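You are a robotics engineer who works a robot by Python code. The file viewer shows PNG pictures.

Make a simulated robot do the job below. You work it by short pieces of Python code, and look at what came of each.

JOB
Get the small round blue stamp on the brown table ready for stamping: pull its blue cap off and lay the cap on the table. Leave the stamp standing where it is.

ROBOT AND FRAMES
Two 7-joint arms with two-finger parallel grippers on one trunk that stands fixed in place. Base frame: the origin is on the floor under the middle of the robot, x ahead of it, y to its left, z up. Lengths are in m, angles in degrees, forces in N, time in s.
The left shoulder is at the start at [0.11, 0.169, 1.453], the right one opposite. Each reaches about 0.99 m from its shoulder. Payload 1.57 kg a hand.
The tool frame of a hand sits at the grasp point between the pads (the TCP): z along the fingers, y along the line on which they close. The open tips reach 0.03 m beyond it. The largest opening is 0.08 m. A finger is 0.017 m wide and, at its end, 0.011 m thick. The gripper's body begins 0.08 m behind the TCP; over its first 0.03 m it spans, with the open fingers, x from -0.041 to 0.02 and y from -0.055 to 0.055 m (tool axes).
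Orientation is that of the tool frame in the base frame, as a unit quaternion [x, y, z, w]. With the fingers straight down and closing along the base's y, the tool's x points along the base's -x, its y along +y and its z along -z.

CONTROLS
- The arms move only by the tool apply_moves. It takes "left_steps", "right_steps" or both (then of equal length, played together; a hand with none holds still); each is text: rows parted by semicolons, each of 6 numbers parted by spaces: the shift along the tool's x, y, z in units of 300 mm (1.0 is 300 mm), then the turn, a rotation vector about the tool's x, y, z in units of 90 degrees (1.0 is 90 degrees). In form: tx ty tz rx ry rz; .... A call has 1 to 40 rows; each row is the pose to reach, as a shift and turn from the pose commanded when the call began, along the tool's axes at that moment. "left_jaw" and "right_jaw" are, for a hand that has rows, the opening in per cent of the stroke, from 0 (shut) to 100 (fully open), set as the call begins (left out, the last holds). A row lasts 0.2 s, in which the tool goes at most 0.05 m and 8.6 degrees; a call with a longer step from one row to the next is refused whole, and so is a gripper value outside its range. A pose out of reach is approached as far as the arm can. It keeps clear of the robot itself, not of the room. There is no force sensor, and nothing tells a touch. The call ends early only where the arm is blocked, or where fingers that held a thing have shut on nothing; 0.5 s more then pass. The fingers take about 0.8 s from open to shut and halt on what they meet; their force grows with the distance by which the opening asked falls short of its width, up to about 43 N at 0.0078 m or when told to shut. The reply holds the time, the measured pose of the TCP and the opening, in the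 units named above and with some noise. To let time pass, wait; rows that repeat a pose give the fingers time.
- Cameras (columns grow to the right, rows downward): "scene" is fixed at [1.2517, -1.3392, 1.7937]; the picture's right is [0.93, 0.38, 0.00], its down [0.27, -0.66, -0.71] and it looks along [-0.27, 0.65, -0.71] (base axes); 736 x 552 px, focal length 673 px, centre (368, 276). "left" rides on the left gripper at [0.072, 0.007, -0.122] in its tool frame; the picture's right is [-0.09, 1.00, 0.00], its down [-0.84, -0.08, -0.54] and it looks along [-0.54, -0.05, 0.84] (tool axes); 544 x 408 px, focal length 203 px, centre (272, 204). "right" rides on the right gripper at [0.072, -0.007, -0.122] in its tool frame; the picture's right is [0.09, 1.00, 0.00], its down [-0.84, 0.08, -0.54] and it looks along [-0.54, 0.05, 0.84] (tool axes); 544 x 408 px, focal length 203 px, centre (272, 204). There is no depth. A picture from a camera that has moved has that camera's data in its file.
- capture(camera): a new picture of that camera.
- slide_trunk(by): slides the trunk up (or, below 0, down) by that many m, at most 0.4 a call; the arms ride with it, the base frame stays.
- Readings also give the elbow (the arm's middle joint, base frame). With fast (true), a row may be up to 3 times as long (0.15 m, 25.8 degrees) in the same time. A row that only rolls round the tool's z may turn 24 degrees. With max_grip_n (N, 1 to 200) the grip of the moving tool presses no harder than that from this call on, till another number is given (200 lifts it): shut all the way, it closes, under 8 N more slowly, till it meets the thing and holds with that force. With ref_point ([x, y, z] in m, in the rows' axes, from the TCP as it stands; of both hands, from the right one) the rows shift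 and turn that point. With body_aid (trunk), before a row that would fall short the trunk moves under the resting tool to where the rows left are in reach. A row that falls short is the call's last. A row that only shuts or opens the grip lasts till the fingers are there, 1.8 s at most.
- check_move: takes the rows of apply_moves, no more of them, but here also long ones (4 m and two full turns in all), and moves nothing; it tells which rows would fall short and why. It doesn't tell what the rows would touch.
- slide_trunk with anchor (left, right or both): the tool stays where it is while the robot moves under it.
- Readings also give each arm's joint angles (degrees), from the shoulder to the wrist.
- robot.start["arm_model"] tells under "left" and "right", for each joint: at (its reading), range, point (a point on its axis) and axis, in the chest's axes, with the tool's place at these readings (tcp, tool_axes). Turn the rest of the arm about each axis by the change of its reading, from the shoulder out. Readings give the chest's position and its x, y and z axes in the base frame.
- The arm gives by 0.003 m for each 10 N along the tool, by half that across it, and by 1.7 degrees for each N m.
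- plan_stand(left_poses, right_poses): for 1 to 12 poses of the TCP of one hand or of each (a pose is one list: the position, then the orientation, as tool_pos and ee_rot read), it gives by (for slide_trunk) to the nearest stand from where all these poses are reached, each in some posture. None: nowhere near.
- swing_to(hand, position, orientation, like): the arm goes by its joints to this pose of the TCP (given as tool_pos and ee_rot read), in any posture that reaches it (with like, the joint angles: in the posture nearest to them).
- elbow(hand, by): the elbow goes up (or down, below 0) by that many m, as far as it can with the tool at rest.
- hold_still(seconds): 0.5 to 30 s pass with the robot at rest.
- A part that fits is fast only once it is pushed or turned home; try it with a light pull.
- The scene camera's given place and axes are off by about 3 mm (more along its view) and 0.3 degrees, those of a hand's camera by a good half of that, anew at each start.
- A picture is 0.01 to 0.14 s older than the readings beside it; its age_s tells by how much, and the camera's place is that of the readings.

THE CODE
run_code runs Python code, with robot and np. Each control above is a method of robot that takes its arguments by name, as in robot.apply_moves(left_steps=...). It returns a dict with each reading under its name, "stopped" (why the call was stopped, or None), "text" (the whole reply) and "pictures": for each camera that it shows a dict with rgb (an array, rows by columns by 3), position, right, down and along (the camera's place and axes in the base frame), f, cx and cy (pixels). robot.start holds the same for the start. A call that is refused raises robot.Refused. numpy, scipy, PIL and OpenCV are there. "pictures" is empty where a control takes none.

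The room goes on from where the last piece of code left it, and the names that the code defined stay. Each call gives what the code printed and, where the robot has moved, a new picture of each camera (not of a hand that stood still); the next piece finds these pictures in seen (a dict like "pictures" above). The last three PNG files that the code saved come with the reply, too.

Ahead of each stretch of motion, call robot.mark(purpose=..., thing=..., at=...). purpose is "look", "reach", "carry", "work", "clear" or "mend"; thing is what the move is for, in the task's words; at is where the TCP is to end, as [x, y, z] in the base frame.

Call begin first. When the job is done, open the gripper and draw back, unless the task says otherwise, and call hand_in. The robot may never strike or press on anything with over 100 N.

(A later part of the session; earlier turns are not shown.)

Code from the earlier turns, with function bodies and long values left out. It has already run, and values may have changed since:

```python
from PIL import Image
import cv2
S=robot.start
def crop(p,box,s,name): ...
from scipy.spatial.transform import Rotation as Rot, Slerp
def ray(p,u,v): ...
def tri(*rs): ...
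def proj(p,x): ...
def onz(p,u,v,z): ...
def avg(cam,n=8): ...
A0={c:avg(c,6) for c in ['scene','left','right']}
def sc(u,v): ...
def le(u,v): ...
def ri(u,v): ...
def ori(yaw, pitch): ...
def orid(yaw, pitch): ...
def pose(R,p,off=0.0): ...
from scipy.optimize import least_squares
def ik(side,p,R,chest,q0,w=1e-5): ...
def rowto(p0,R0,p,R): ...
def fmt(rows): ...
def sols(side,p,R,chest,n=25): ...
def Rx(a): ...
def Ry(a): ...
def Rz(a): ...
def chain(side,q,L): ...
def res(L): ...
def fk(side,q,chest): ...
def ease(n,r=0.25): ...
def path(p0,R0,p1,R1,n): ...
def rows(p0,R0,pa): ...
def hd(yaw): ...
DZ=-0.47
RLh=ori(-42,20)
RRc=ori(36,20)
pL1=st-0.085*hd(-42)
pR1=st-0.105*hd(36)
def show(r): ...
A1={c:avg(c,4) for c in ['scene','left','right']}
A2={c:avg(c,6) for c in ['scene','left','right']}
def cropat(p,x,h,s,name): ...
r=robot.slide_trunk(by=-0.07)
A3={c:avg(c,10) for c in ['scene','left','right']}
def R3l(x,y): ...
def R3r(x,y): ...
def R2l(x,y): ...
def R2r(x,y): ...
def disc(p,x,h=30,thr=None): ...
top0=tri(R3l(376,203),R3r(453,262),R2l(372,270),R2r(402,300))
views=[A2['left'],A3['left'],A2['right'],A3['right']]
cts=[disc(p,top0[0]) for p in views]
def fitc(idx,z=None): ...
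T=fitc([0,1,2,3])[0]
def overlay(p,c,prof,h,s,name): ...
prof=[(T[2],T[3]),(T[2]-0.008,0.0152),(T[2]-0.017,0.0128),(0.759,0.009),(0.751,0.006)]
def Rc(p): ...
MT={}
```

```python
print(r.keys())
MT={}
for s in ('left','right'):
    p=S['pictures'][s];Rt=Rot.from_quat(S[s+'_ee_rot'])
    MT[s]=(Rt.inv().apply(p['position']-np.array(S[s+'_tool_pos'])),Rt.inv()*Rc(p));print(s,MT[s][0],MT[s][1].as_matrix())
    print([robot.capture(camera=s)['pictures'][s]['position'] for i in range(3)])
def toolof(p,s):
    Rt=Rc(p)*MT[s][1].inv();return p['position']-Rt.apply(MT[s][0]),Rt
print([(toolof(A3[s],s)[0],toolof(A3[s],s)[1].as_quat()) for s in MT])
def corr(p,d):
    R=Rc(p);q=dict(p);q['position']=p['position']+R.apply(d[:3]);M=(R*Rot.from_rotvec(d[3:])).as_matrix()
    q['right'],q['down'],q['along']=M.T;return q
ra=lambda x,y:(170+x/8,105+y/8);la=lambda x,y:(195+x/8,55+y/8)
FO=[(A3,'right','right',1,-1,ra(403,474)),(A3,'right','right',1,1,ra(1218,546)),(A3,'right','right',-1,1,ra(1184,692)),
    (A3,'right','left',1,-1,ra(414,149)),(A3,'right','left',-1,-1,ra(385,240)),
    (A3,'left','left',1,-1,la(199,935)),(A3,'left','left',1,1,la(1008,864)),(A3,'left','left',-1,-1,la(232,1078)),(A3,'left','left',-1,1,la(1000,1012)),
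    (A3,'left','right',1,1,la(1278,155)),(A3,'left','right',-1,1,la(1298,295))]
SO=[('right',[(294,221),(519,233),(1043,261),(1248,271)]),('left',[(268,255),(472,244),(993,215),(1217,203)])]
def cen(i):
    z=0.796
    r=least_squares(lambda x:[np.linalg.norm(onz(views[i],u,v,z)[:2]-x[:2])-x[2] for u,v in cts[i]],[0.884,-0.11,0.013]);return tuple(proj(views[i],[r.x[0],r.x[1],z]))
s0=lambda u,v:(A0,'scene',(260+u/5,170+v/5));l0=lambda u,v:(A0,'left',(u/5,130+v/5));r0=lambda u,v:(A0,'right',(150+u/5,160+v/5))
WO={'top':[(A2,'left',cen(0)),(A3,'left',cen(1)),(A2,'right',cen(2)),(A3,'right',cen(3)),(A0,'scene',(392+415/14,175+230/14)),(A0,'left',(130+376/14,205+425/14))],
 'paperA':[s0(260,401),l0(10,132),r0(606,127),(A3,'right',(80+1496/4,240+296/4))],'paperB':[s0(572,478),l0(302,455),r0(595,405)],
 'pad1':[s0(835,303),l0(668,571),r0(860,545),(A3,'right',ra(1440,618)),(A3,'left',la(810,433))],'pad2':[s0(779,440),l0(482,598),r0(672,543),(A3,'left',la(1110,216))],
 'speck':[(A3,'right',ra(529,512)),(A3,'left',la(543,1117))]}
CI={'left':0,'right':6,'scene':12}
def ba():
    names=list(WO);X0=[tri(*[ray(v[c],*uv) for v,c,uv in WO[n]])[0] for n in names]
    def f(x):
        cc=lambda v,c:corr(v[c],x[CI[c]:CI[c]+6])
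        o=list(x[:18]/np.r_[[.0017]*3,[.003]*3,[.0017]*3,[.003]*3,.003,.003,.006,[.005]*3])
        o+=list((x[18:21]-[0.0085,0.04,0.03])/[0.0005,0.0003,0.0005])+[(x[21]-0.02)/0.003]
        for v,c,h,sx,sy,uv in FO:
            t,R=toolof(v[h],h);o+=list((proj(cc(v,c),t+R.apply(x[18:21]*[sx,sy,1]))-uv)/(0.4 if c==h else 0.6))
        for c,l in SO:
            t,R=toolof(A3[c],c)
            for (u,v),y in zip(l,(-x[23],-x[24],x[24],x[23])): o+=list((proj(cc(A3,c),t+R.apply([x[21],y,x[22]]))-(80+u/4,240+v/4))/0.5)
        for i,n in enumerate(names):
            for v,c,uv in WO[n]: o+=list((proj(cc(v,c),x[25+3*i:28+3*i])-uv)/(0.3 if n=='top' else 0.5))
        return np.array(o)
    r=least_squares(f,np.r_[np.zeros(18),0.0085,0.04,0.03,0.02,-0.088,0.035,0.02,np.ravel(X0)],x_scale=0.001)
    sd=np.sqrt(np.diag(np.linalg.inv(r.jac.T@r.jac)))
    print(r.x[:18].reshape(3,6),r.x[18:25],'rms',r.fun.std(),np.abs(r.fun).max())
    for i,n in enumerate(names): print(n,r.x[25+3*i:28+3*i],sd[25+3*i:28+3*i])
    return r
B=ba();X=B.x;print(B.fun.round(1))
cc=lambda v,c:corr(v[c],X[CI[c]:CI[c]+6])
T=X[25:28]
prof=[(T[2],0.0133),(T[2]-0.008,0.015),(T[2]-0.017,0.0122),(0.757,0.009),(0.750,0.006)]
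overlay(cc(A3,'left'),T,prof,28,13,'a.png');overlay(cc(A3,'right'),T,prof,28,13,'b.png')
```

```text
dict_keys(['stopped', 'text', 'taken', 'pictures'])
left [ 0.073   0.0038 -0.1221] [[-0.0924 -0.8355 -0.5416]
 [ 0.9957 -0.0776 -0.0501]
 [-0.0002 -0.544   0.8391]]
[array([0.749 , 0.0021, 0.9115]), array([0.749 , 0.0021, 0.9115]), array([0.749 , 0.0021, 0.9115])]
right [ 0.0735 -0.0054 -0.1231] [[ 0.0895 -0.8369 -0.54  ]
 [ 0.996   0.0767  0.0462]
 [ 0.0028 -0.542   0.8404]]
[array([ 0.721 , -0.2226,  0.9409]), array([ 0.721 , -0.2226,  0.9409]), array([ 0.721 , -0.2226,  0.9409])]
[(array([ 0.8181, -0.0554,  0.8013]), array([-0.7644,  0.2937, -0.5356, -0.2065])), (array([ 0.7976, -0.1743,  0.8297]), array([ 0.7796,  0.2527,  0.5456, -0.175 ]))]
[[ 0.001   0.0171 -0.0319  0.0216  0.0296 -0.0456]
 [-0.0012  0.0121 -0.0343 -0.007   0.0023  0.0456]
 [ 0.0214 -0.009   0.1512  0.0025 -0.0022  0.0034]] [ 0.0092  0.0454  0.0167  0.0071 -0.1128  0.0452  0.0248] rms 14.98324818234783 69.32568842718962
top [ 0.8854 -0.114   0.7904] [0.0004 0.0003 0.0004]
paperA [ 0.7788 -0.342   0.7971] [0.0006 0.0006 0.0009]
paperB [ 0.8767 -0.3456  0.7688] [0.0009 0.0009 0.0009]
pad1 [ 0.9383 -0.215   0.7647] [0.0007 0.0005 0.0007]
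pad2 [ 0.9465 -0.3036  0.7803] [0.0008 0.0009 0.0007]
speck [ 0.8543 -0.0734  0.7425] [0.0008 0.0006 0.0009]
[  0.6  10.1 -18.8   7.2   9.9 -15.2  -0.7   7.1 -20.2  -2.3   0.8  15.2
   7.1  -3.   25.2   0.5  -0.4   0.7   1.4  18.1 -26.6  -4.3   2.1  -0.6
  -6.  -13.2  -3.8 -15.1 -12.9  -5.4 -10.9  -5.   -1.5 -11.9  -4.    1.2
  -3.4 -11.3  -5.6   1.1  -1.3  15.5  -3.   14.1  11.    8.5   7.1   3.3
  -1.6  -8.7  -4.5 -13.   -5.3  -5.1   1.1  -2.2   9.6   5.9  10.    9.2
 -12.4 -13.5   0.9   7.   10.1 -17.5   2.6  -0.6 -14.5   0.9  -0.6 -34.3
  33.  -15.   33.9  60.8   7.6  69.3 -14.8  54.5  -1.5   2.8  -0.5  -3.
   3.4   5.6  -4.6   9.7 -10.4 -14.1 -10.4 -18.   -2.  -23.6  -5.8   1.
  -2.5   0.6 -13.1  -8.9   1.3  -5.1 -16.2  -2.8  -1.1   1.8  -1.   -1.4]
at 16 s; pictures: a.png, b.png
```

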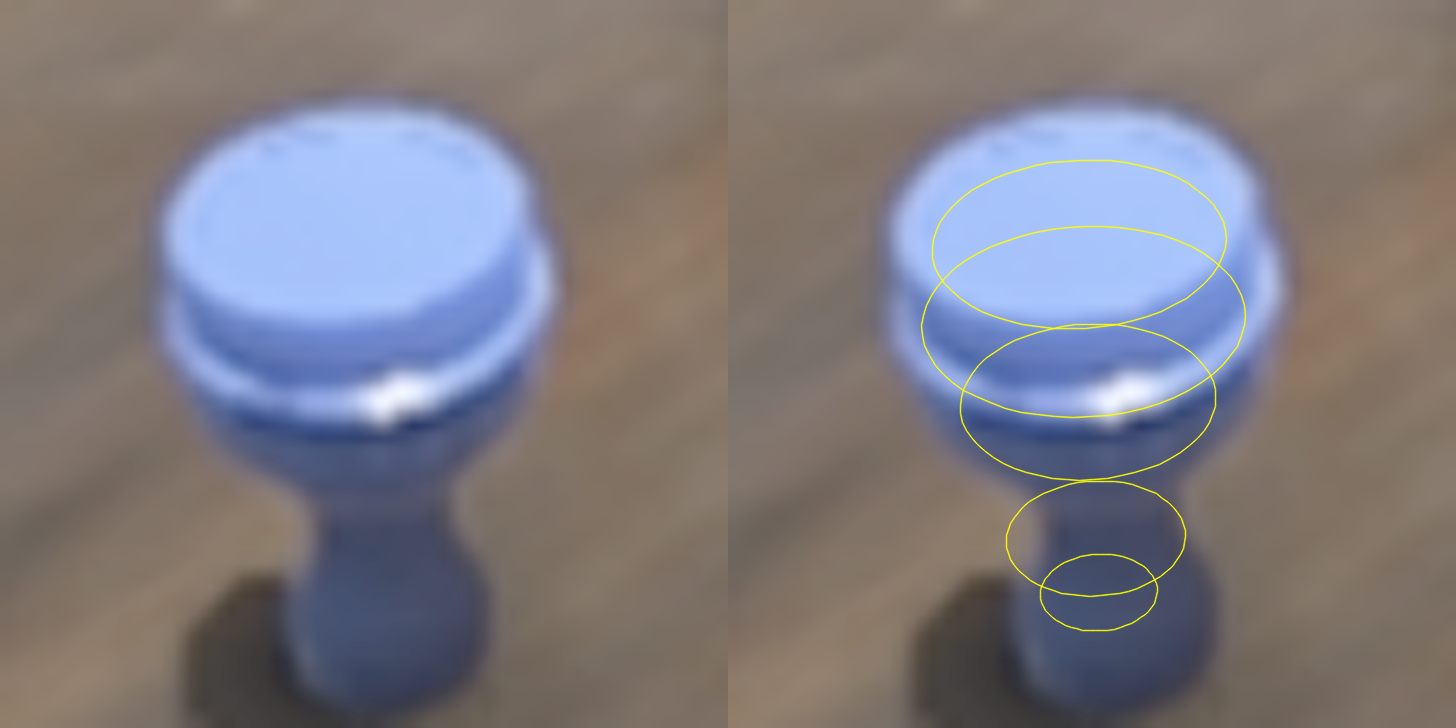

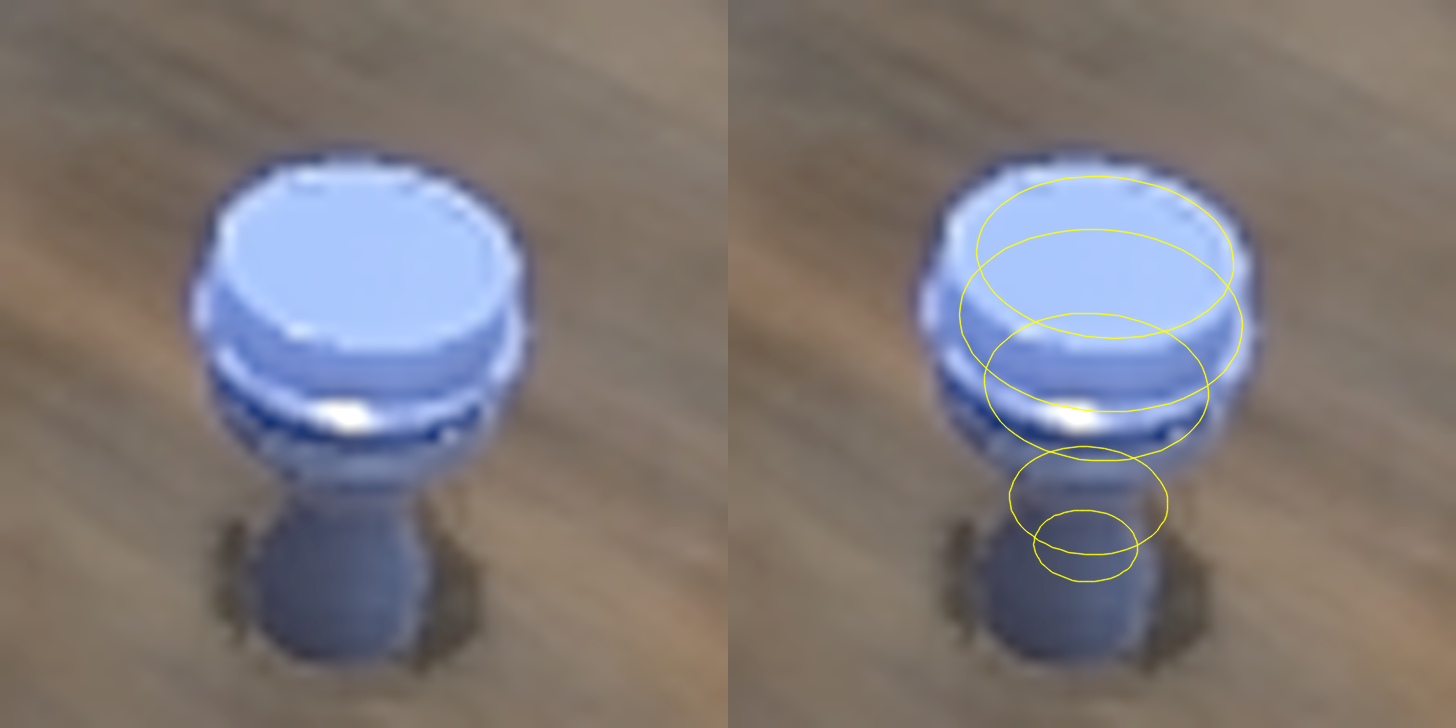

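```python
A0['tool']={s:(np.array(S[s+'_tool_pos']),Rot.from_quat(S[s+'_ee_rot'])) for s in MT}
A1['tool']={'left':(np.array([0.8205,-0.0547,1.2698]),Rot.from_quat([0.765,-0.294,0.535,0.206])),'right':(np.array([0.7982,-0.1739,1.3]),Rot.from_quat([0.779,0.255,0.545,-0.177]))}
A2['tool']={'left':(np.array([0.8189,-0.0536,0.8713]),Rot.from_quat([0.766,-0.293,0.534,0.206])),'right':(np.array([0.7976,-0.1727,0.9005]),Rot.from_quat([0.779,0.253,0.545,-0.177]))}
A3['tool']={'left':(np.array([0.8196,-0.0549,0.8004]),Rot.from_quat([0.765,-0.293,0.535,0.206])),'right':(np.array([0.7971,-0.1741,0.8315]),Rot.from_quat([0.78,0.253,0.545,-0.177]))}
for s in MT:
    Rs=[]
    for v in (A0,A1,A2,A3):
        t,R=v['tool'][s];Rs.append((R.inv()*Rc(v[s])).as_quat());print(s,R.inv().apply(v[s]['position']-t),np.degrees((MT[s][1].inv()*R.inv()*Rc(v[s])).as_rotvec()))
    MT[s]=(np.array([0.072,0.007 if s=='left' else -0.007,-0.122]),Rot.from_quat(Rs).mean())
WO['paperB'].append(WO['paperA'].pop())
VS=[A0,A2,A3]
def tl(v,s,x):
    t,R=v['tool'][s];k=[i for i,w in enumerate(VS) if w is v]
    if not k: return t,R
    j=25+12*k[0]+CI[s];return t+x[j:j+3],R*Rot.from_rotvec(x[j+3:j+6])
def cam(v,c,x):
    if c=='scene': return corr(v[c],x[12:18])
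    t,R=tl(v,c,x);d=x[CI[c]:CI[c]+6];q=dict(v[c]);q['position']=t+R.apply(MT[c][0]+d[:3])
    q['right'],q['down'],q['along']=(R*MT[c][1]*Rot.from_rotvec(d[3:])).as_matrix().T;return q
def ba():
    names=list(WO);X0=[tri(*[ray(v[c],*uv) for v,c,uv in WO[n]])[0] for n in names];N=25+12*len(VS)
    def f(x):
        o=list(x[:18]/np.r_[[.0017]*3,[.003]*3,[.0017]*3,[.003]*3,.003,.003,.006,[.005]*3])
        o+=list((x[18:21]-[0.0085,0.04,0.03])/[0.0005,0.0003,0.0005])+[(x[21]-0.02)/0.005]
        o+=list(x[25:N]/np.tile([.0005]*3+[.0018]*3,2*len(VS)))
        for v,c,h,sx,sy,uv in FO:
            t,R=tl(v,h,x);o+=list((proj(cam(v,c,x),t+R.apply(x[18:21]*[sx,sy,1]))-uv)/0.5)
        for c,l in SO:
            t,R=tl(A3,c,x)
            for (u,v),y in zip(l,(-x[23],-x[24],x[24],x[23])): o+=list((proj(cam(A3,c,x),t+R.apply([x[21],y,x[22]]))-(80+u/4,240+v/4))/0.5)
        for i,n in enumerate(names):
            for v,c,uv in WO[n]: o+=list((proj(cam(v,c,x),x[N+3*i:N+3+3*i])-uv)/(0.3 if n=='top' else 0.5))
        return np.array(o)
    r=least_squares(f,np.r_[np.zeros(18),0.0085,0.04,0.03,0.02,-0.088,0.035,0.02,np.zeros(N-25),np.ravel(X0)],x_scale=0.001)
    sd=np.sqrt(np.diag(np.linalg.inv(r.jac.T@r.jac)))
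    print(r.x[:18].reshape(3,6),r.x[18:25],'rms',r.fun.std(),np.abs(r.fun).max())
    r.W={}
    for i,n in enumerate(names): r.W[n]=r.x[N+3*i:N+3+3*i];print(n,r.W[n],sd[N+3*i:N+3+3*i])
    return r
B=ba();X=B.x;print(B.fun.round(1))
cc=lambda v,c:cam(v,c,X)
T=B.W['top']
prof=[(T[2],0.0133),(T[2]-0.008,0.015),(T[2]-0.017,0.0122),(0.757,0.009),(0.750,0.006)]
overlay(cc(A3,'left'),T,prof,28,13,'a.png');overlay(cc(A3,'right'),T,prof,28,13,'b.png')
```

```text
left [ 0.073   0.0038 -0.1221] [-0.  0.  0.]
left [ 0.0738  0.0066 -0.122 ] [ 0.1416  0.0105 -0.0269]
left [ 0.0713  0.0064 -0.1207] [ 0.2819 -0.0475 -0.0061]
left [ 0.0733  0.005  -0.1232] [0.0974 0.0252 0.0985]
right [ 0.0735 -0.0054 -0.1231] [ 0. -0.  0.]
right [ 0.0722 -0.006  -0.1221] [-0.0271  0.3033  0.008 ]
right [ 0.0721 -0.0062 -0.1237] [-0.0633  0.1383 -0.0254]
right [ 0.0718 -0.0055 -0.1222] [0.0066 0.2391 0.013 ]
[[-0.0007  0.0009  0.0001 -0.0015 -0.0015  0.0011]
 [ 0.0003  0.0008  0.0009 -0.0017  0.0013  0.0001]
 [-0.0002  0.0001 -0.0005 -0.0005 -0.002  -0.0018]] [ 0.0083  0.0405  0.0299  0.0184 -0.0881  0.0338  0.0186] rms 0.3708831895229236 1.7965045839620637
top [ 0.8824 -0.1101  0.7952] [0.0005 0.0003 0.0005]
paperA [ 0.7066 -0.3539  0.7506] [0.0008 0.001  0.0011]
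paperB [ 0.8567 -0.3455  0.7501] [0.0008 0.0008 0.001 ]
pad1 [ 0.9298 -0.2037  0.7624] [0.0008 0.0006 0.0007]
pad2 [ 0.9372 -0.2994  0.7625] [0.0009 0.001  0.0008]
speck [ 0.8593 -0.0753  0.7507] [0.0008 0.0006 0.0009]
[-0.4  0.5  0.  -0.5 -0.5  0.4  0.2  0.5  0.5 -0.6  0.4  0.  -0.1  0.
 -0.1 -0.1 -0.4 -0.4 -0.5  1.8 -0.3 -0.3 -0.2 -0.4  0.2  0.5  0.1  0.6
  0.2 -0.1  0.2  0.  -0.4  0.4 -0.2 -0.1 -0.1 -0.1 -0.1 -0.  -0.1 -0.2
 -0.2 -0.  -0.2 -0.  -0.3  0.3  0.8  0.  -0.   0.1  0.7  0.6 -0.9  0.1
 -0.1 -0.1  1.1  0.3 -0.1 -0.3 -0.4 -1.1 -0.2  0.3  0.6  0.2 -0.   0.1
 -0.2 -0.1  0.8  0.1  0.3  0.5  0.4 -0.7  0.2  0.3 -0.1  0.2 -0.1  0.1
 -0.1 -0.2 -0.   0.2  0.   0.2 -0.1 -0.  -0.1 -0.  -0.1 -0.3  0.2  0.1
 -0.2 -0.   0.1  0.3  0.  -0.2 -0.1 -0.1  0.1  0.1 -0.2  0.1 -0.   0.6
  0.3 -0.4  0.2  0.1 -0.  -0.3  0.2  0.3  0.   0.1 -0.3  0.2 -0.8 -0.1
 -0.7  0.2 -0.4 -0.4 -0.3  0.3  0.4 -0.2 -0.4 -0.7 -0.2  0.6 -0.   0.3
 -0.   0.  -0.  -0. ]
at 16 s; pictures: a.png, b.png
```

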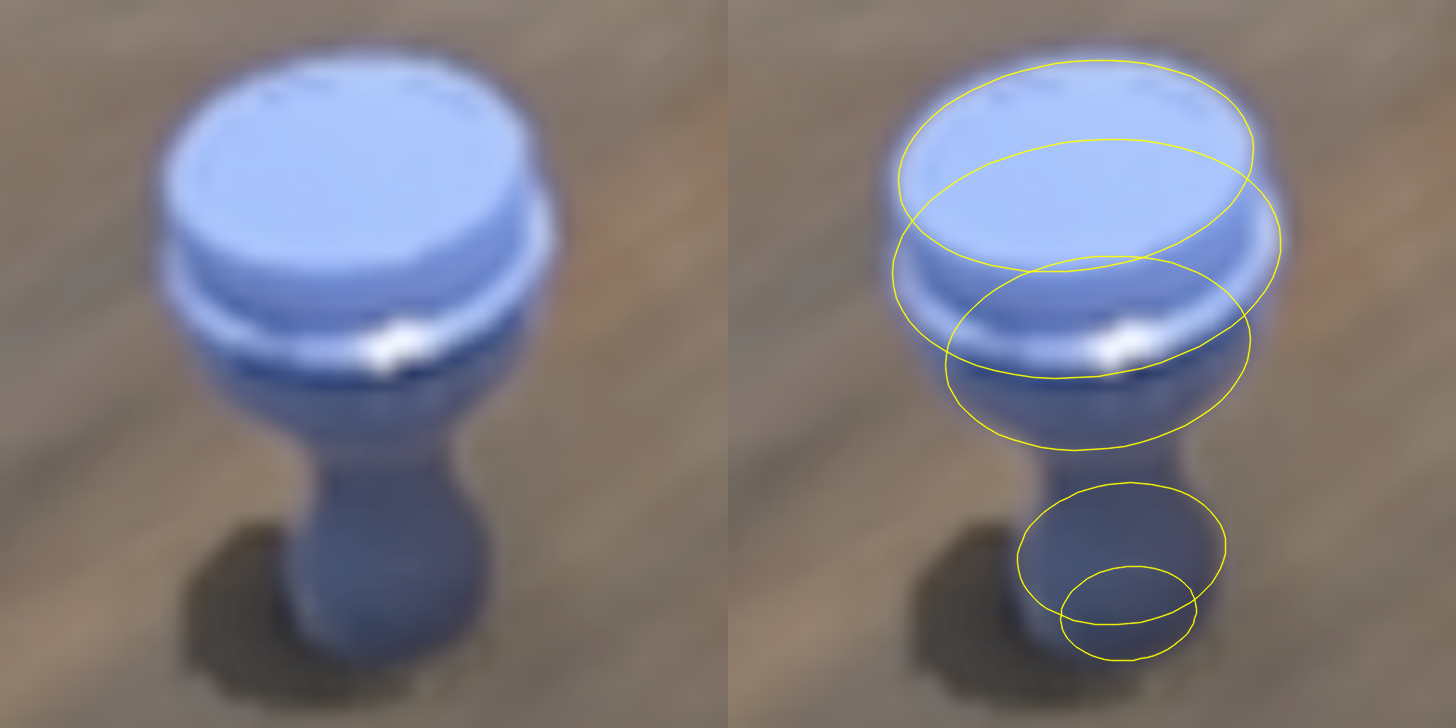

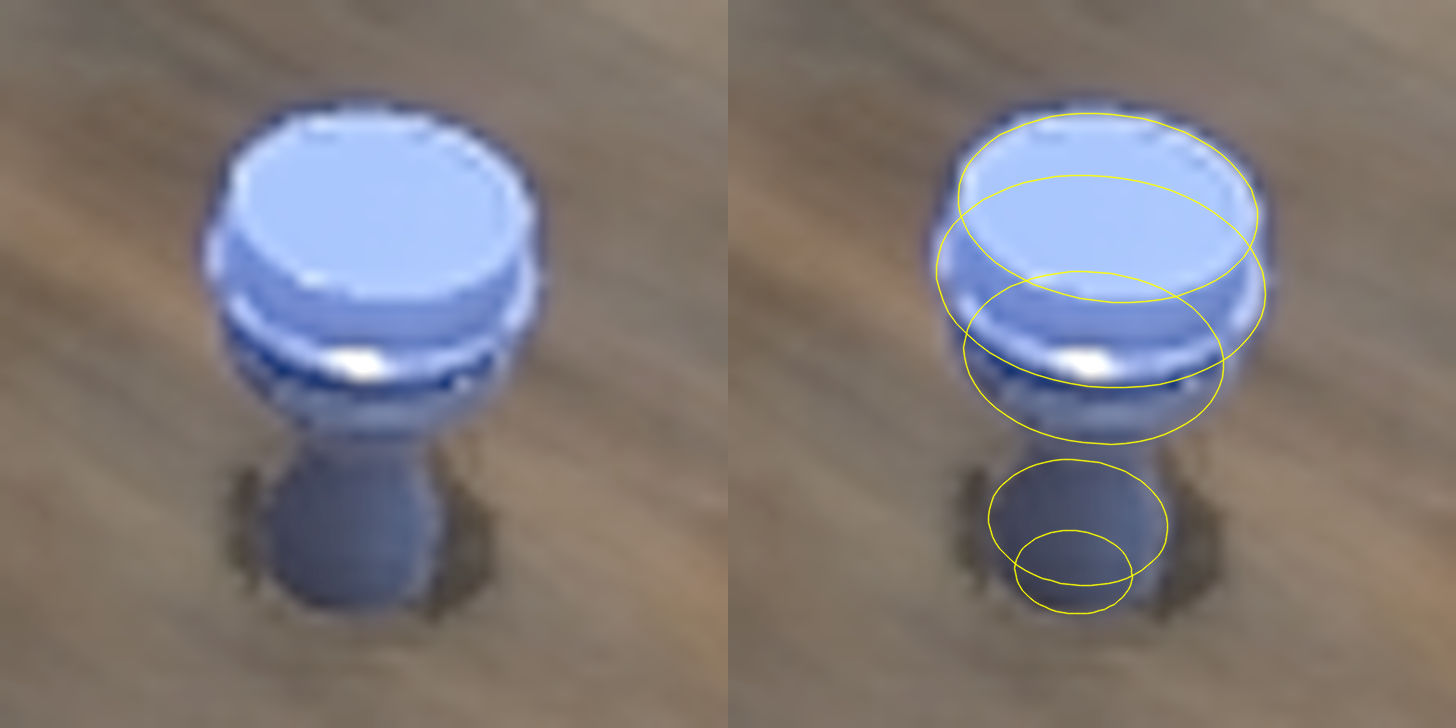

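```python
st=np.array([0.8825,-0.1100,0.75])
CORNER=np.array([-0.0085,0,0.03])
cmd={'left':(pL1+[0,0,DZ],RLh),'right':(pR1+[0,0,DZ],RRc)}
def bez(p0,p1,p2,R0,R1,n):
    rv=(R0.inv()*R1).as_rotvec()
    return [((1-u)**2*np.array(p0)+2*u*(1-u)*np.array(p1)+u*u*np.array(p2),R0*Rot.from_rotvec(rv*u)) for u in ease(n,0.35)]
def go(side,pa,**kw):
    global last
    last=robot.apply_moves(**{side+'_steps':rows(*cmd[side],pa)},**kw);cmd[side]=(np.array(pa[-1][0]),pa[-1][1])
    print('stopped',last['stopped'],'cmd',cmd[side][0]);print(last['text']);return last
def snap(n=8):
    v={c:avg(c,n) for c in ['scene','left','right']}
    v['tool']={s:(np.array(last[s+'_tool_pos']),Rot.from_quat(last[s+'_ee_rot'])) for s in MT};return v
gL=st+0.006*hd(-42)+[0,0,0.003]-RLh.apply(CORNER)
pa=bez(cmd['left'][0],gL-0.03*hd(-42)+[0,0,0.004],gL,RLh,RLh,9)
print(robot.check_move(left_steps=rows(*cmd['left'],pa))['text'])
robot.mark(purpose='reach',thing='blue stamp',at=gL.tolist())
go('left',pa,left_jaw=45)
A4=snap()
overlay(cc(A4,'left'),T,prof,45,8,'a.png');overlay(cc(A4,'right'),T,prof,40,9,'b.png')
```

```text
every row is in reach
stopped None cmd [ 0.8682 -0.0971  0.7712]
t: 18.6
left_tool_pos: [0.8681, -0.0963, 0.7707]
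left_ee_rot: [0.766, -0.294, 0.533, 0.206]
left_gripper_width: 0.0363
left_joint angles: [-30.4, 27.3, 15.1, 6.9, 51.1, -18.8, 133.4]
left_elbow: [0.5056, 0.0837, 0.8098]
right_tool_pos: [0.7971, -0.1741, 0.8311]
right_ee_rot: [0.78, 0.252, 0.545, -0.177]
right_gripper_width: 0.08
right_joint angles: [29.7, 22.2, -9.4, 19.1, 40.6, -29.7, 149.6]
right_elbow: [0.4673, -0.2904, 0.7836]
left joints allow a turn about the tool's z of: [310.0, -70.0]
trunk travel left (down, up): [-0.297, 0.593]
chest position: [0.003, -0.0019, 0.8955]
chest axes: [[1.0, 0.0, -0.0036], [0.0, 1.0, 0.0008], [0.0036, -0.0008, 1.0]]
at 19 s; pictures: scene, left, a.png, b.png
```

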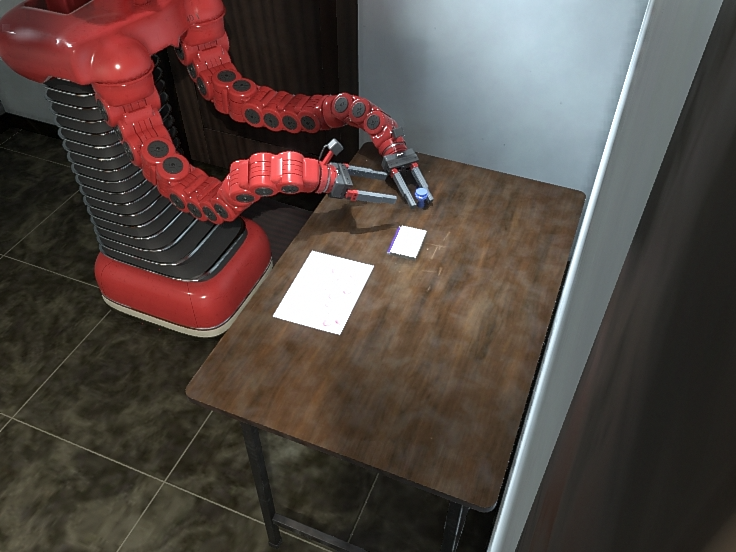

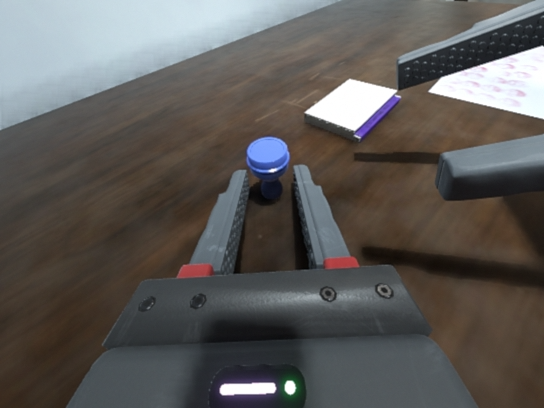

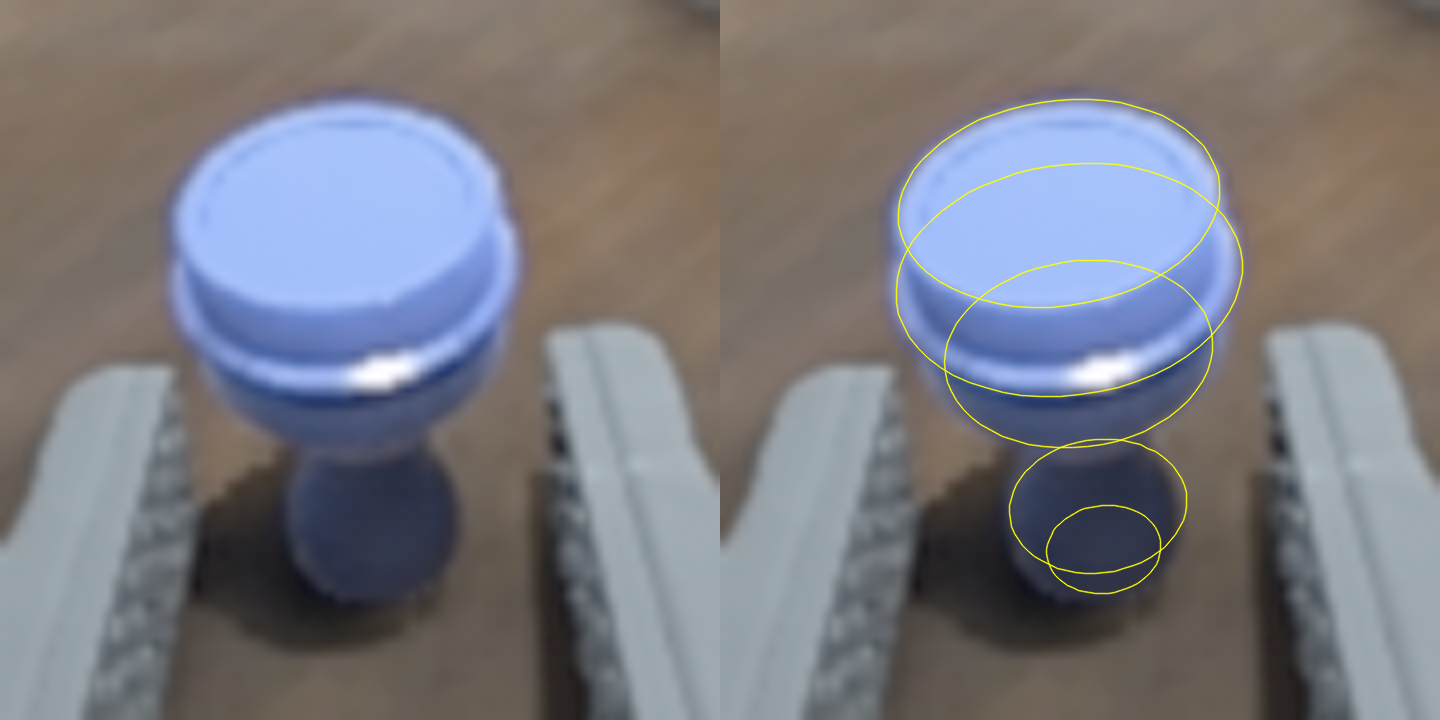

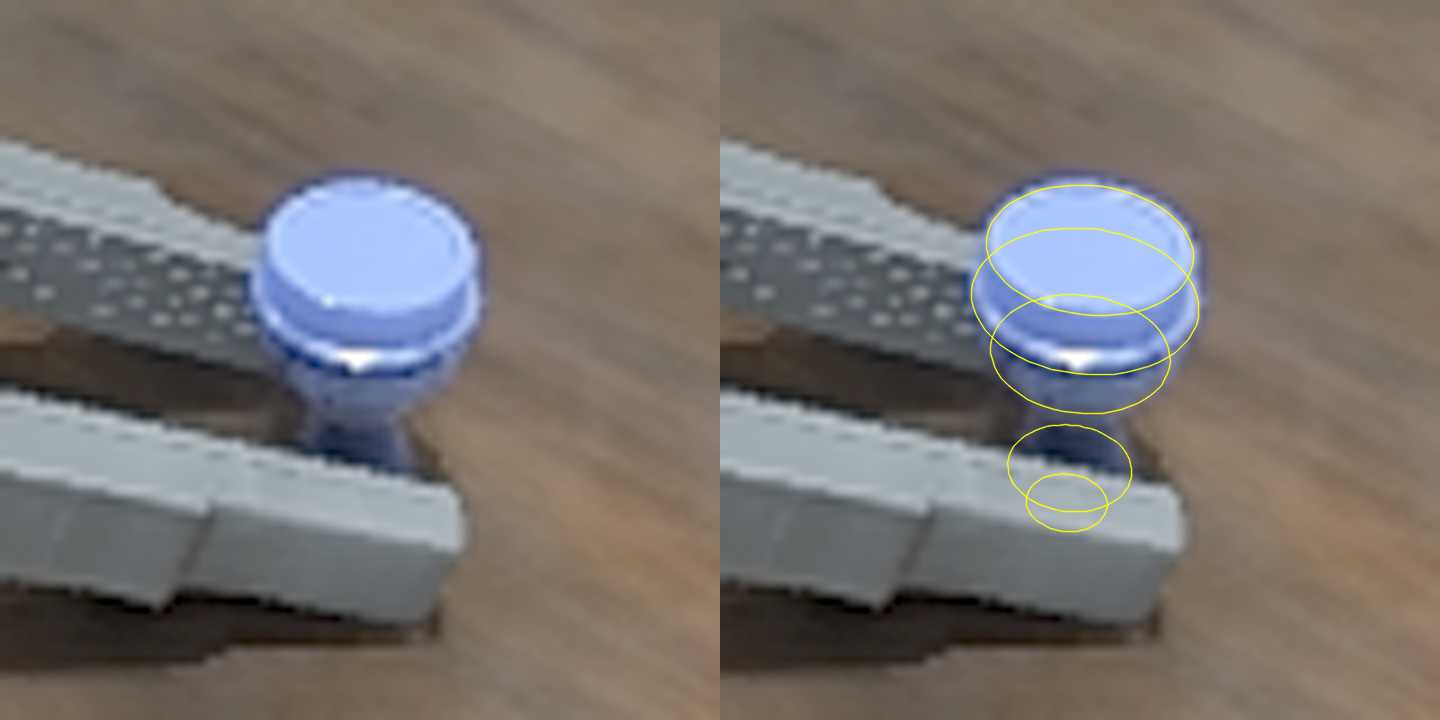

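```python
go('left',[cmd['left']],left_jaw=0,max_grip_n=7)
A5=snap()
overlay(cc(A5,'left'),T,prof,45,8,'a.png');overlay(cc(A5,'right'),T,prof,40,9,'b.png')
# clearance of the planned cap grasp to the left hand
from scipy.spatial import cKDTree
def box(lo,hi,d):
    g=np.meshgrid(*[np.linspace(a,b,max(2,int((b-a)/d)+1)) for a,b in zip(lo,hi)]);return np.stack([x.ravel() for x in g],1)
def handpts(p,R,w):
    f=np.vstack([box([-.0085,w/2,0.003],[.0085,w/2+.011,.03],.001),box([-.0095,w/2,-.08],[.0095,w/2+.015,.003],.001)])
    f=np.vstack([f,f*[1,-1,1]]);b=box([-.041,-.055,-.15],[.025,.055,-.08],.004)
    return R.apply(f)+p,R.apply(b)+p
gR=st+0.003*hd(36)+[0,0,0.0403]-RRc.apply(CORNER)
fl,bl=handpts(*cmd['left'],0.017)
for w in (0.026,0.036,0.04):
    fr,br=handpts(gR,RRc,w);print(w,cKDTree(fl).query(fr)[0].min(),cKDTree(bl).query(br)[0].min())
```

```text
stopped None cmd [ 0.8682 -0.0971  0.7712]
t: 20.4
left_tool_pos: [0.87, -0.0975, 0.7699]
left_ee_rot: [0.764, -0.295, 0.536, 0.205]
left_gripper_width: 0.0163
left_joint angles: [-30.4, 27.2, 15.1, 6.9, 51.2, -18.7, 133.2]
left_elbow: [0.5059, 0.0851, 0.8069]
right_tool_pos: [0.797, -0.1741, 0.8312]
right_ee_rot: [0.78, 0.252, 0.545, -0.177]
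right_gripper_width: 0.08
right_joint angles: [29.7, 22.2, -9.4, 19.1, 40.6, -29.7, 149.6]
right_elbow: [0.4673, -0.2904, 0.7836]
left joints allow a turn about the tool's z of: [310.0, -70.0]
trunk travel left (down, up): [-0.297, 0.593]
chest position: [0.0029, -0.0019, 0.8956]
chest axes: [[1.0, 0.0, -0.0035], [0.0, 1.0, 0.0008], [0.0035, -0.0008, 1.0]]
0.026 0.007206855714624567 0.03389297470234604
0.036 0.005548912845660674 0.03389297470234604
0.04 0.004851795273121799 0.03389297470234604
at 20 s; pictures: scene, left, a.png, b.png
```

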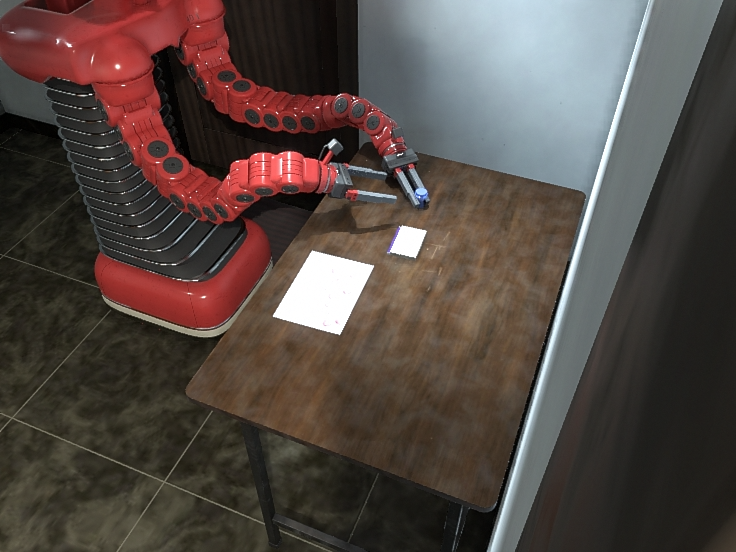

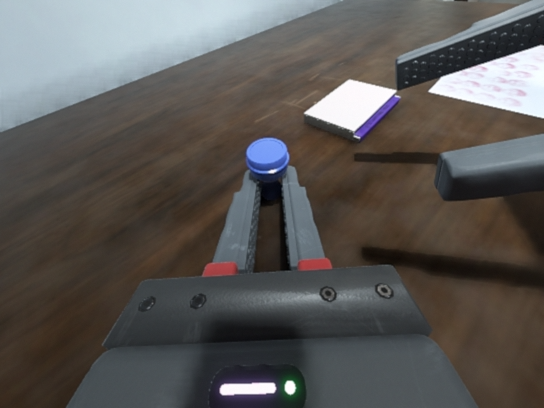

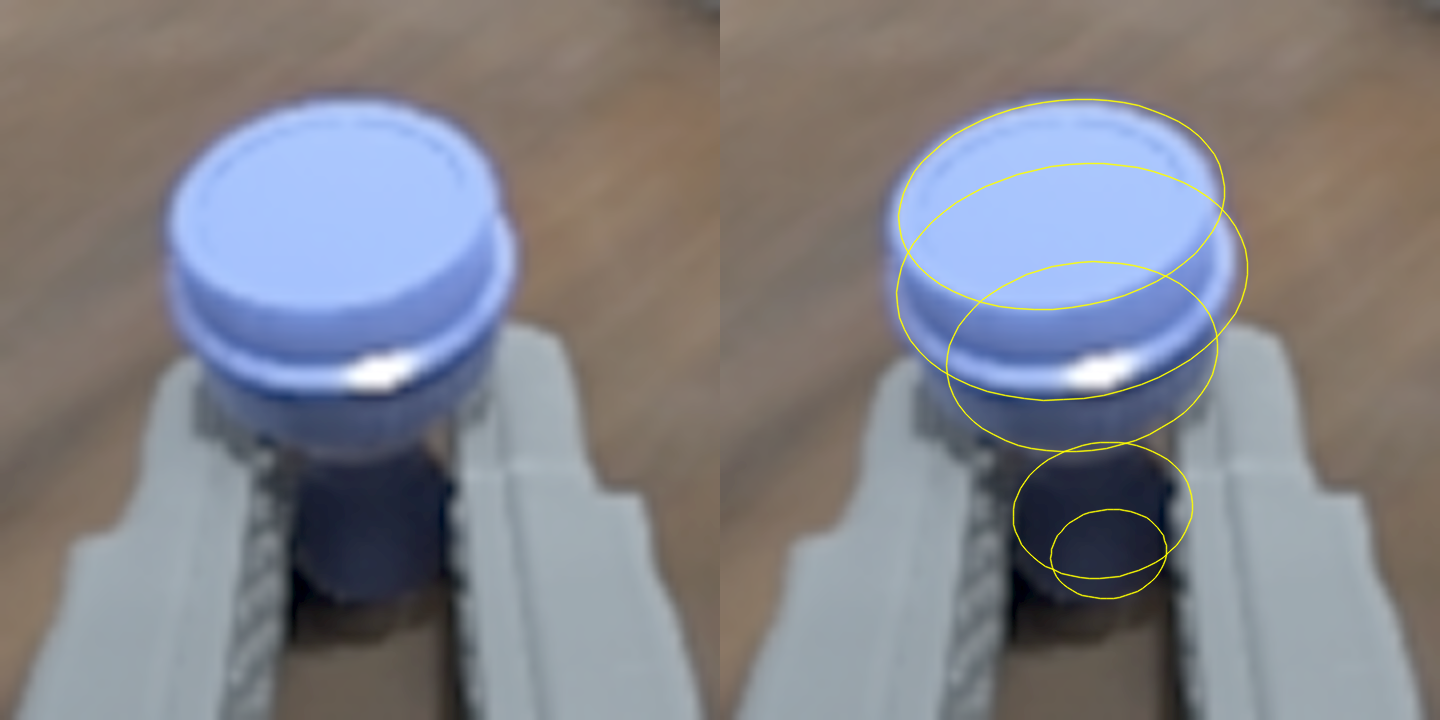

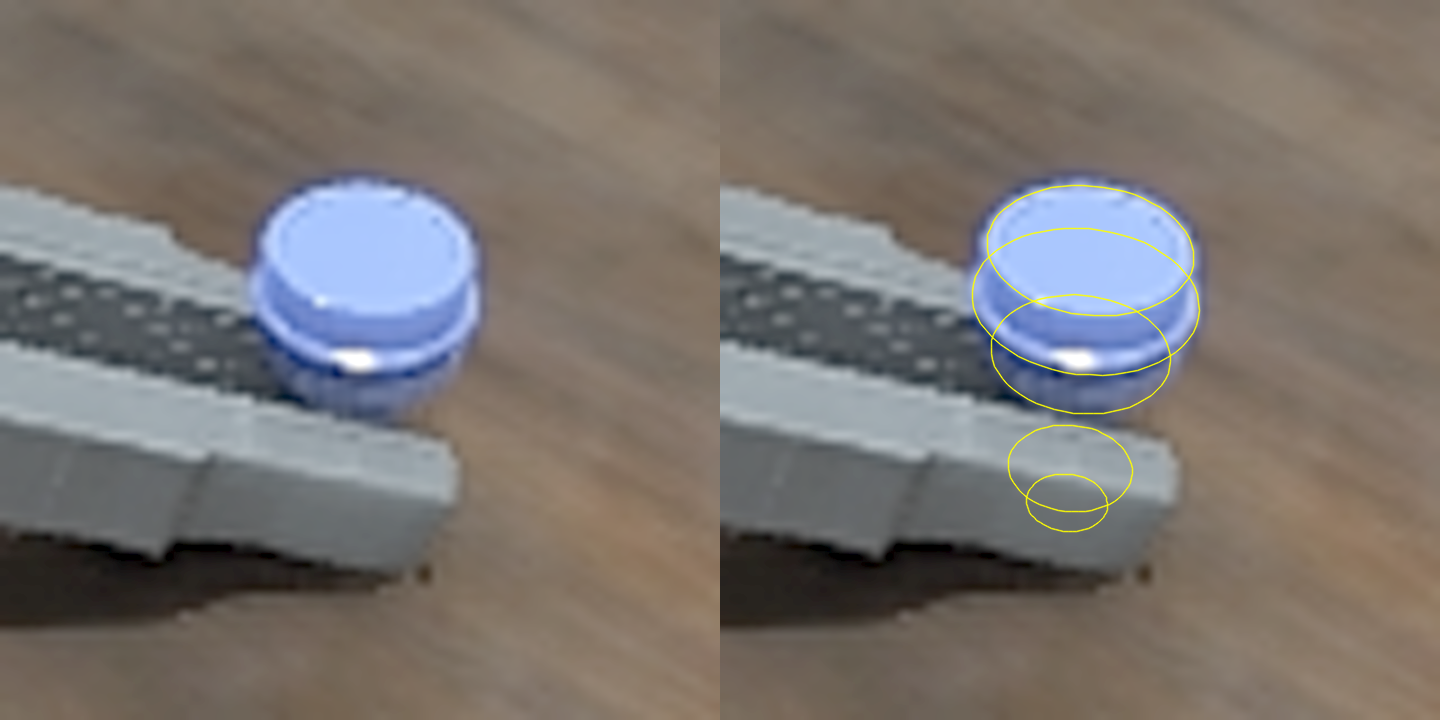

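```python
def go2(paL,paR,**kw):
    global last
    last=robot.apply_moves(left_steps=rows(*cmd['left'],paL),right_steps=rows(*cmd['right'],paR),**kw)
    cmd['left']=(np.array(paL[-1][0]),paL[-1][1]);cmd['right']=(np.array(paR[-1][0]),paR[-1][1])
    print('stopped',last['stopped'],'cmd',cmd['left'][0],cmd['right'][0]);print(last['text']);return last
pa=bez(cmd['right'][0],gR-0.025*hd(36)+[0,0,0.008],gR,RRc,RRc,9)
ck=robot.check_move(right_steps=rows(*cmd['right'],pa),right_jaw=46)['text'];print(ck)
if 'every row' in ck:
    robot.mark(purpose='reach',thing='blue cap',at=gR.tolist())
    go2([cmd['left']]*len(pa),pa,left_jaw=0,right_jaw=46,max_grip_n=30)
    A6=snap()
    overlay(cc(A6,'left'),T,prof,45,8,'a.png');overlay(cc(A6,'right'),T,prof,45,8,'b.png')
```

```text
every row is in reach
stopped None cmd [ 0.8682 -0.0971  0.7712] [ 0.8645 -0.1231  0.8085]
t: 23.1
left_tool_pos: [0.8699, -0.0972, 0.7699]
left_ee_rot: [0.764, -0.295, 0.536, 0.205]
left_gripper_width: 0.0162
left_joint angles: [-30.4, 27.2, 15.0, 6.9, 51.2, -18.7, 133.2]
left_elbow: [0.506, 0.083, 0.8072]
right_tool_pos: [0.8635, -0.1239, 0.8101]
right_ee_rot: [0.78, 0.253, 0.546, -0.174]
right_gripper_width: 0.0377
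right_joint angles: [25.1, 25.5, -10.4, 12.2, 38.3, -23.2, 142.8]
right_elbow: [0.499, -0.2574, 0.805]
left joints allow a turn about the tool's z of: [310.0, -70.0]
right joints allow a turn about the tool's z of: [30.0, -310.0]
trunk travel left (down, up): [-0.297, 0.593]
chest position: [0.0029, -0.0018, 0.8956]
chest axes: [[1.0, 0.0, -0.0034], [0.0, 1.0, 0.0006], [0.0034, -0.0006, 1.0]]
at 23 s; pictures: scene, right, a.png, b.png
```

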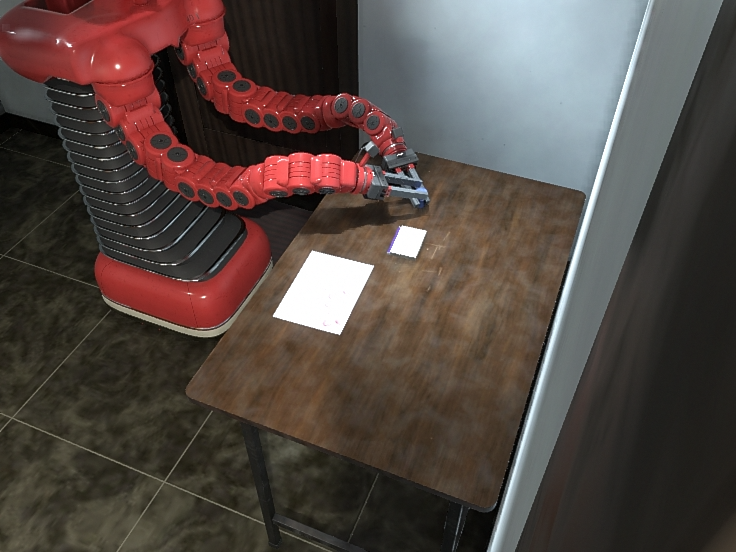

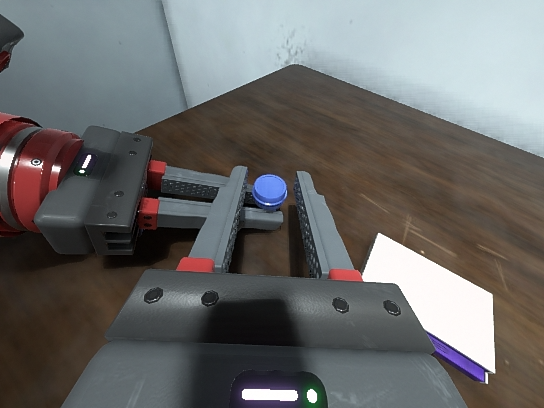

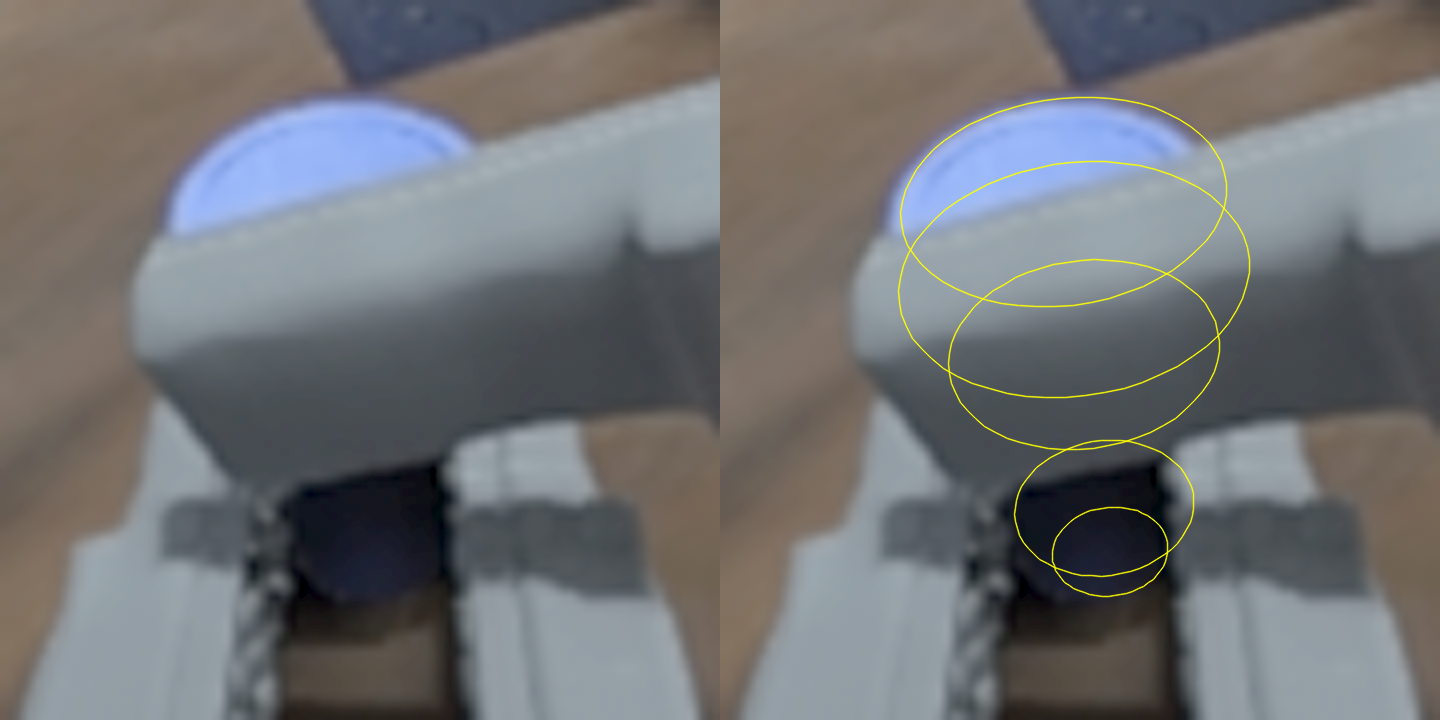

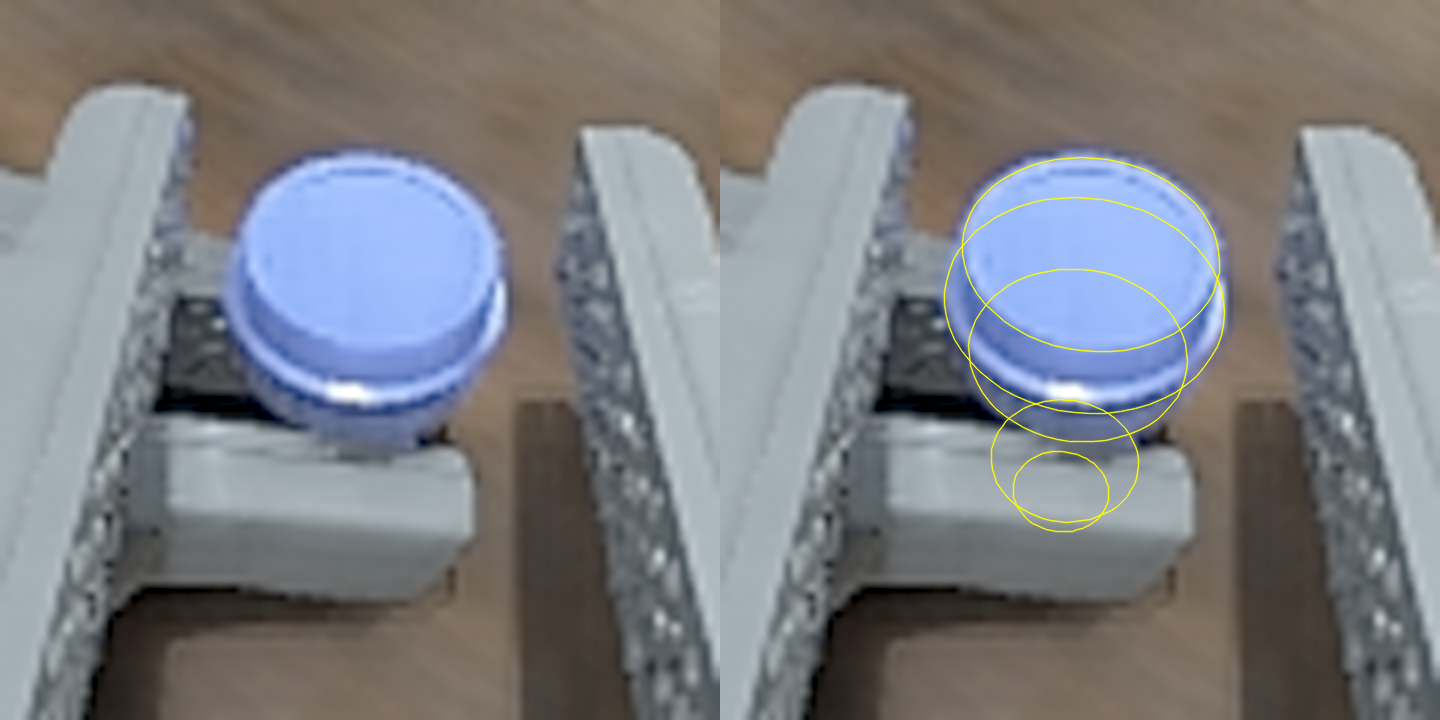

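```python
def ov(p,x,y,h=45,s=8,c=None):
    c=T if c is None else c
    u,v=proj(p,[c[0],c[1],0.777]).round().astype(int);return (u-h+x/s,v-h+y/s)
pl,pr=cc(A6,'left'),cc(A6,'right')
def topuv(p,x):
    ct=disc(p,x,34);r=least_squares(lambda q:[np.linalg.norm(onz(p,u,v,x[2])[:2]-q[:2])-q[2] for u,v in ct],[x[0],x[1],0.013],loss='soft_l1',f_scale=0.0003);print('disc',r.x,r.fun.std());return tuple(proj(p,[r.x[0],r.x[1],x[2]]))
tl5=topuv(cc(A5,'left'),T);tr6=topuv(pr,T)
top=tri(ray(pl,*tl5),ray(pr,*tr6));print('top',top)
c1=tri(ray(pl,*ov(pl,356,92)),ray(pr,*ov(pr,556,268)));c2=tri(ray(pl,*ov(pl,153,240)),ray(pr,*ov(pr,190,93)))
t,R=A6['tool']['right']
print(c1,t+R.apply([-.0083,.0192,.03]));print(c2,t+R.apply([.0083,-.0192,.03]))
F=np.array([hd(36),hd(126),[0,0,1]])
print('corner mid rel. top (fwd,left,up)',F@(c1[0]-R.apply([0,.0192,0])-top[0]),F@(c2[0]+R.apply([-.0166,.0192,0])-top[0]))
print('by reading',F@(t+R.apply(CORNER)-T))
```

```text
disc [ 0.8826 -0.1094  0.013 ] 0.00016551620567918898
disc [ 0.8824 -0.1102  0.013 ] 0.0007026197572323707
top (array([ 0.8832, -0.1097,  0.7943]), [0.00010310639673250774, 0.00010310639673252902])
(array([ 0.8967, -0.1245,  0.791 ]), [0.00015727296270748092, 0.00015727296270768304]) [ 0.8953 -0.1248  0.7921]
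(array([ 0.878 , -0.0893,  0.8064]), [0.0001479717023830671, 0.00014797170238313936]) [ 0.8775 -0.0902  0.8075]
corner mid rel. top (fwd,left,up) [ 0.0024 -0.0007 -0.0035] [ 0.0021  0.0003 -0.0035]
by reading [ 0.0018 -0.0002 -0.0034]
at 23 s; pictures: none, as the robot has not moved
```

```python
gR2=gR+0.0006*hd(36)+[0,0,-0.0013]
robot.mark(purpose='reach',thing='blue cap',at=gR2.tolist())
go('right',[(gR2,RRc)])
go('right',[(gR2,RRc)],right_jaw=0,max_grip_n=22)
A7=snap()
overlay(cc(A7,'left'),T,prof,45,8,'a.png');overlay(cc(A7,'right'),T,prof,45,8,'b.png')
```

```text
stopped None cmd [ 0.865  -0.1227  0.8072]
t: 23.9
left_tool_pos: [0.8699, -0.0972, 0.7699]
left_ee_rot: [0.764, -0.295, 0.536, 0.205]
left_gripper_width: 0.0162
left_joint angles: [-30.4, 27.2, 15.0, 6.9, 51.2, -18.7, 133.2]
left_elbow: [0.506, 0.083, 0.8072]
right_tool_pos: [0.865, -0.1228, 0.8058]
right_ee_rot: [0.78, 0.253, 0.546, -0.174]
right_gripper_width: 0.0377
right_joint angles: [25.0, 25.5, -10.4, 12.0, 38.4, -23.1, 142.5]
right_elbow: [0.4996, -0.2592, 0.8039]
right joints allow a turn about the tool's z of: [30.0, -310.0]
trunk travel left (down, up): [-0.297, 0.593]
chest position: [0.0029, -0.0018, 0.8956]
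chest axes: [[1.0, 0.0, -0.0035], [0.0, 1.0, 0.0006], [0.0035, -0.0006, 1.0]]
stopped None cmd [ 0.865  -0.1227  0.8072]
t: 24.6
left_tool_pos: [0.8701, -0.0972, 0.7699]
left_ee_rot: [0.764, -0.295, 0.536, 0.205]
left_gripper_width: 0.0162
left_joint angles: [-30.3, 27.2, 15.0, 6.9, 51.2, -18.7, 133.2]
left_elbow: [0.506, 0.083, 0.8072]
right_tool_pos: [0.8647, -0.1228, 0.8061]
right_ee_rot: [0.78, 0.252, 0.545, -0.175]
right_gripper_width: 0.027
right_joint angles: [25.0, 25.5, -10.4, 12.0, 38.3, -23.1, 142.7]
right_elbow: [0.4996, -0.2592, 0.8039]
right joints allow a turn about the tool's z of: [30.0, -310.0]
trunk travel left (down, up): [-0.297, 0.593]
chest position: [0.0029, -0.0018, 0.8956]
chest axes: [[1.0, 0.0, -0.0034], [0.0, 1.0, 0.0007], [0.0034, -0.0007, 1.0]]
at 25 s; pictures: scene, right, a.png, b.png
```

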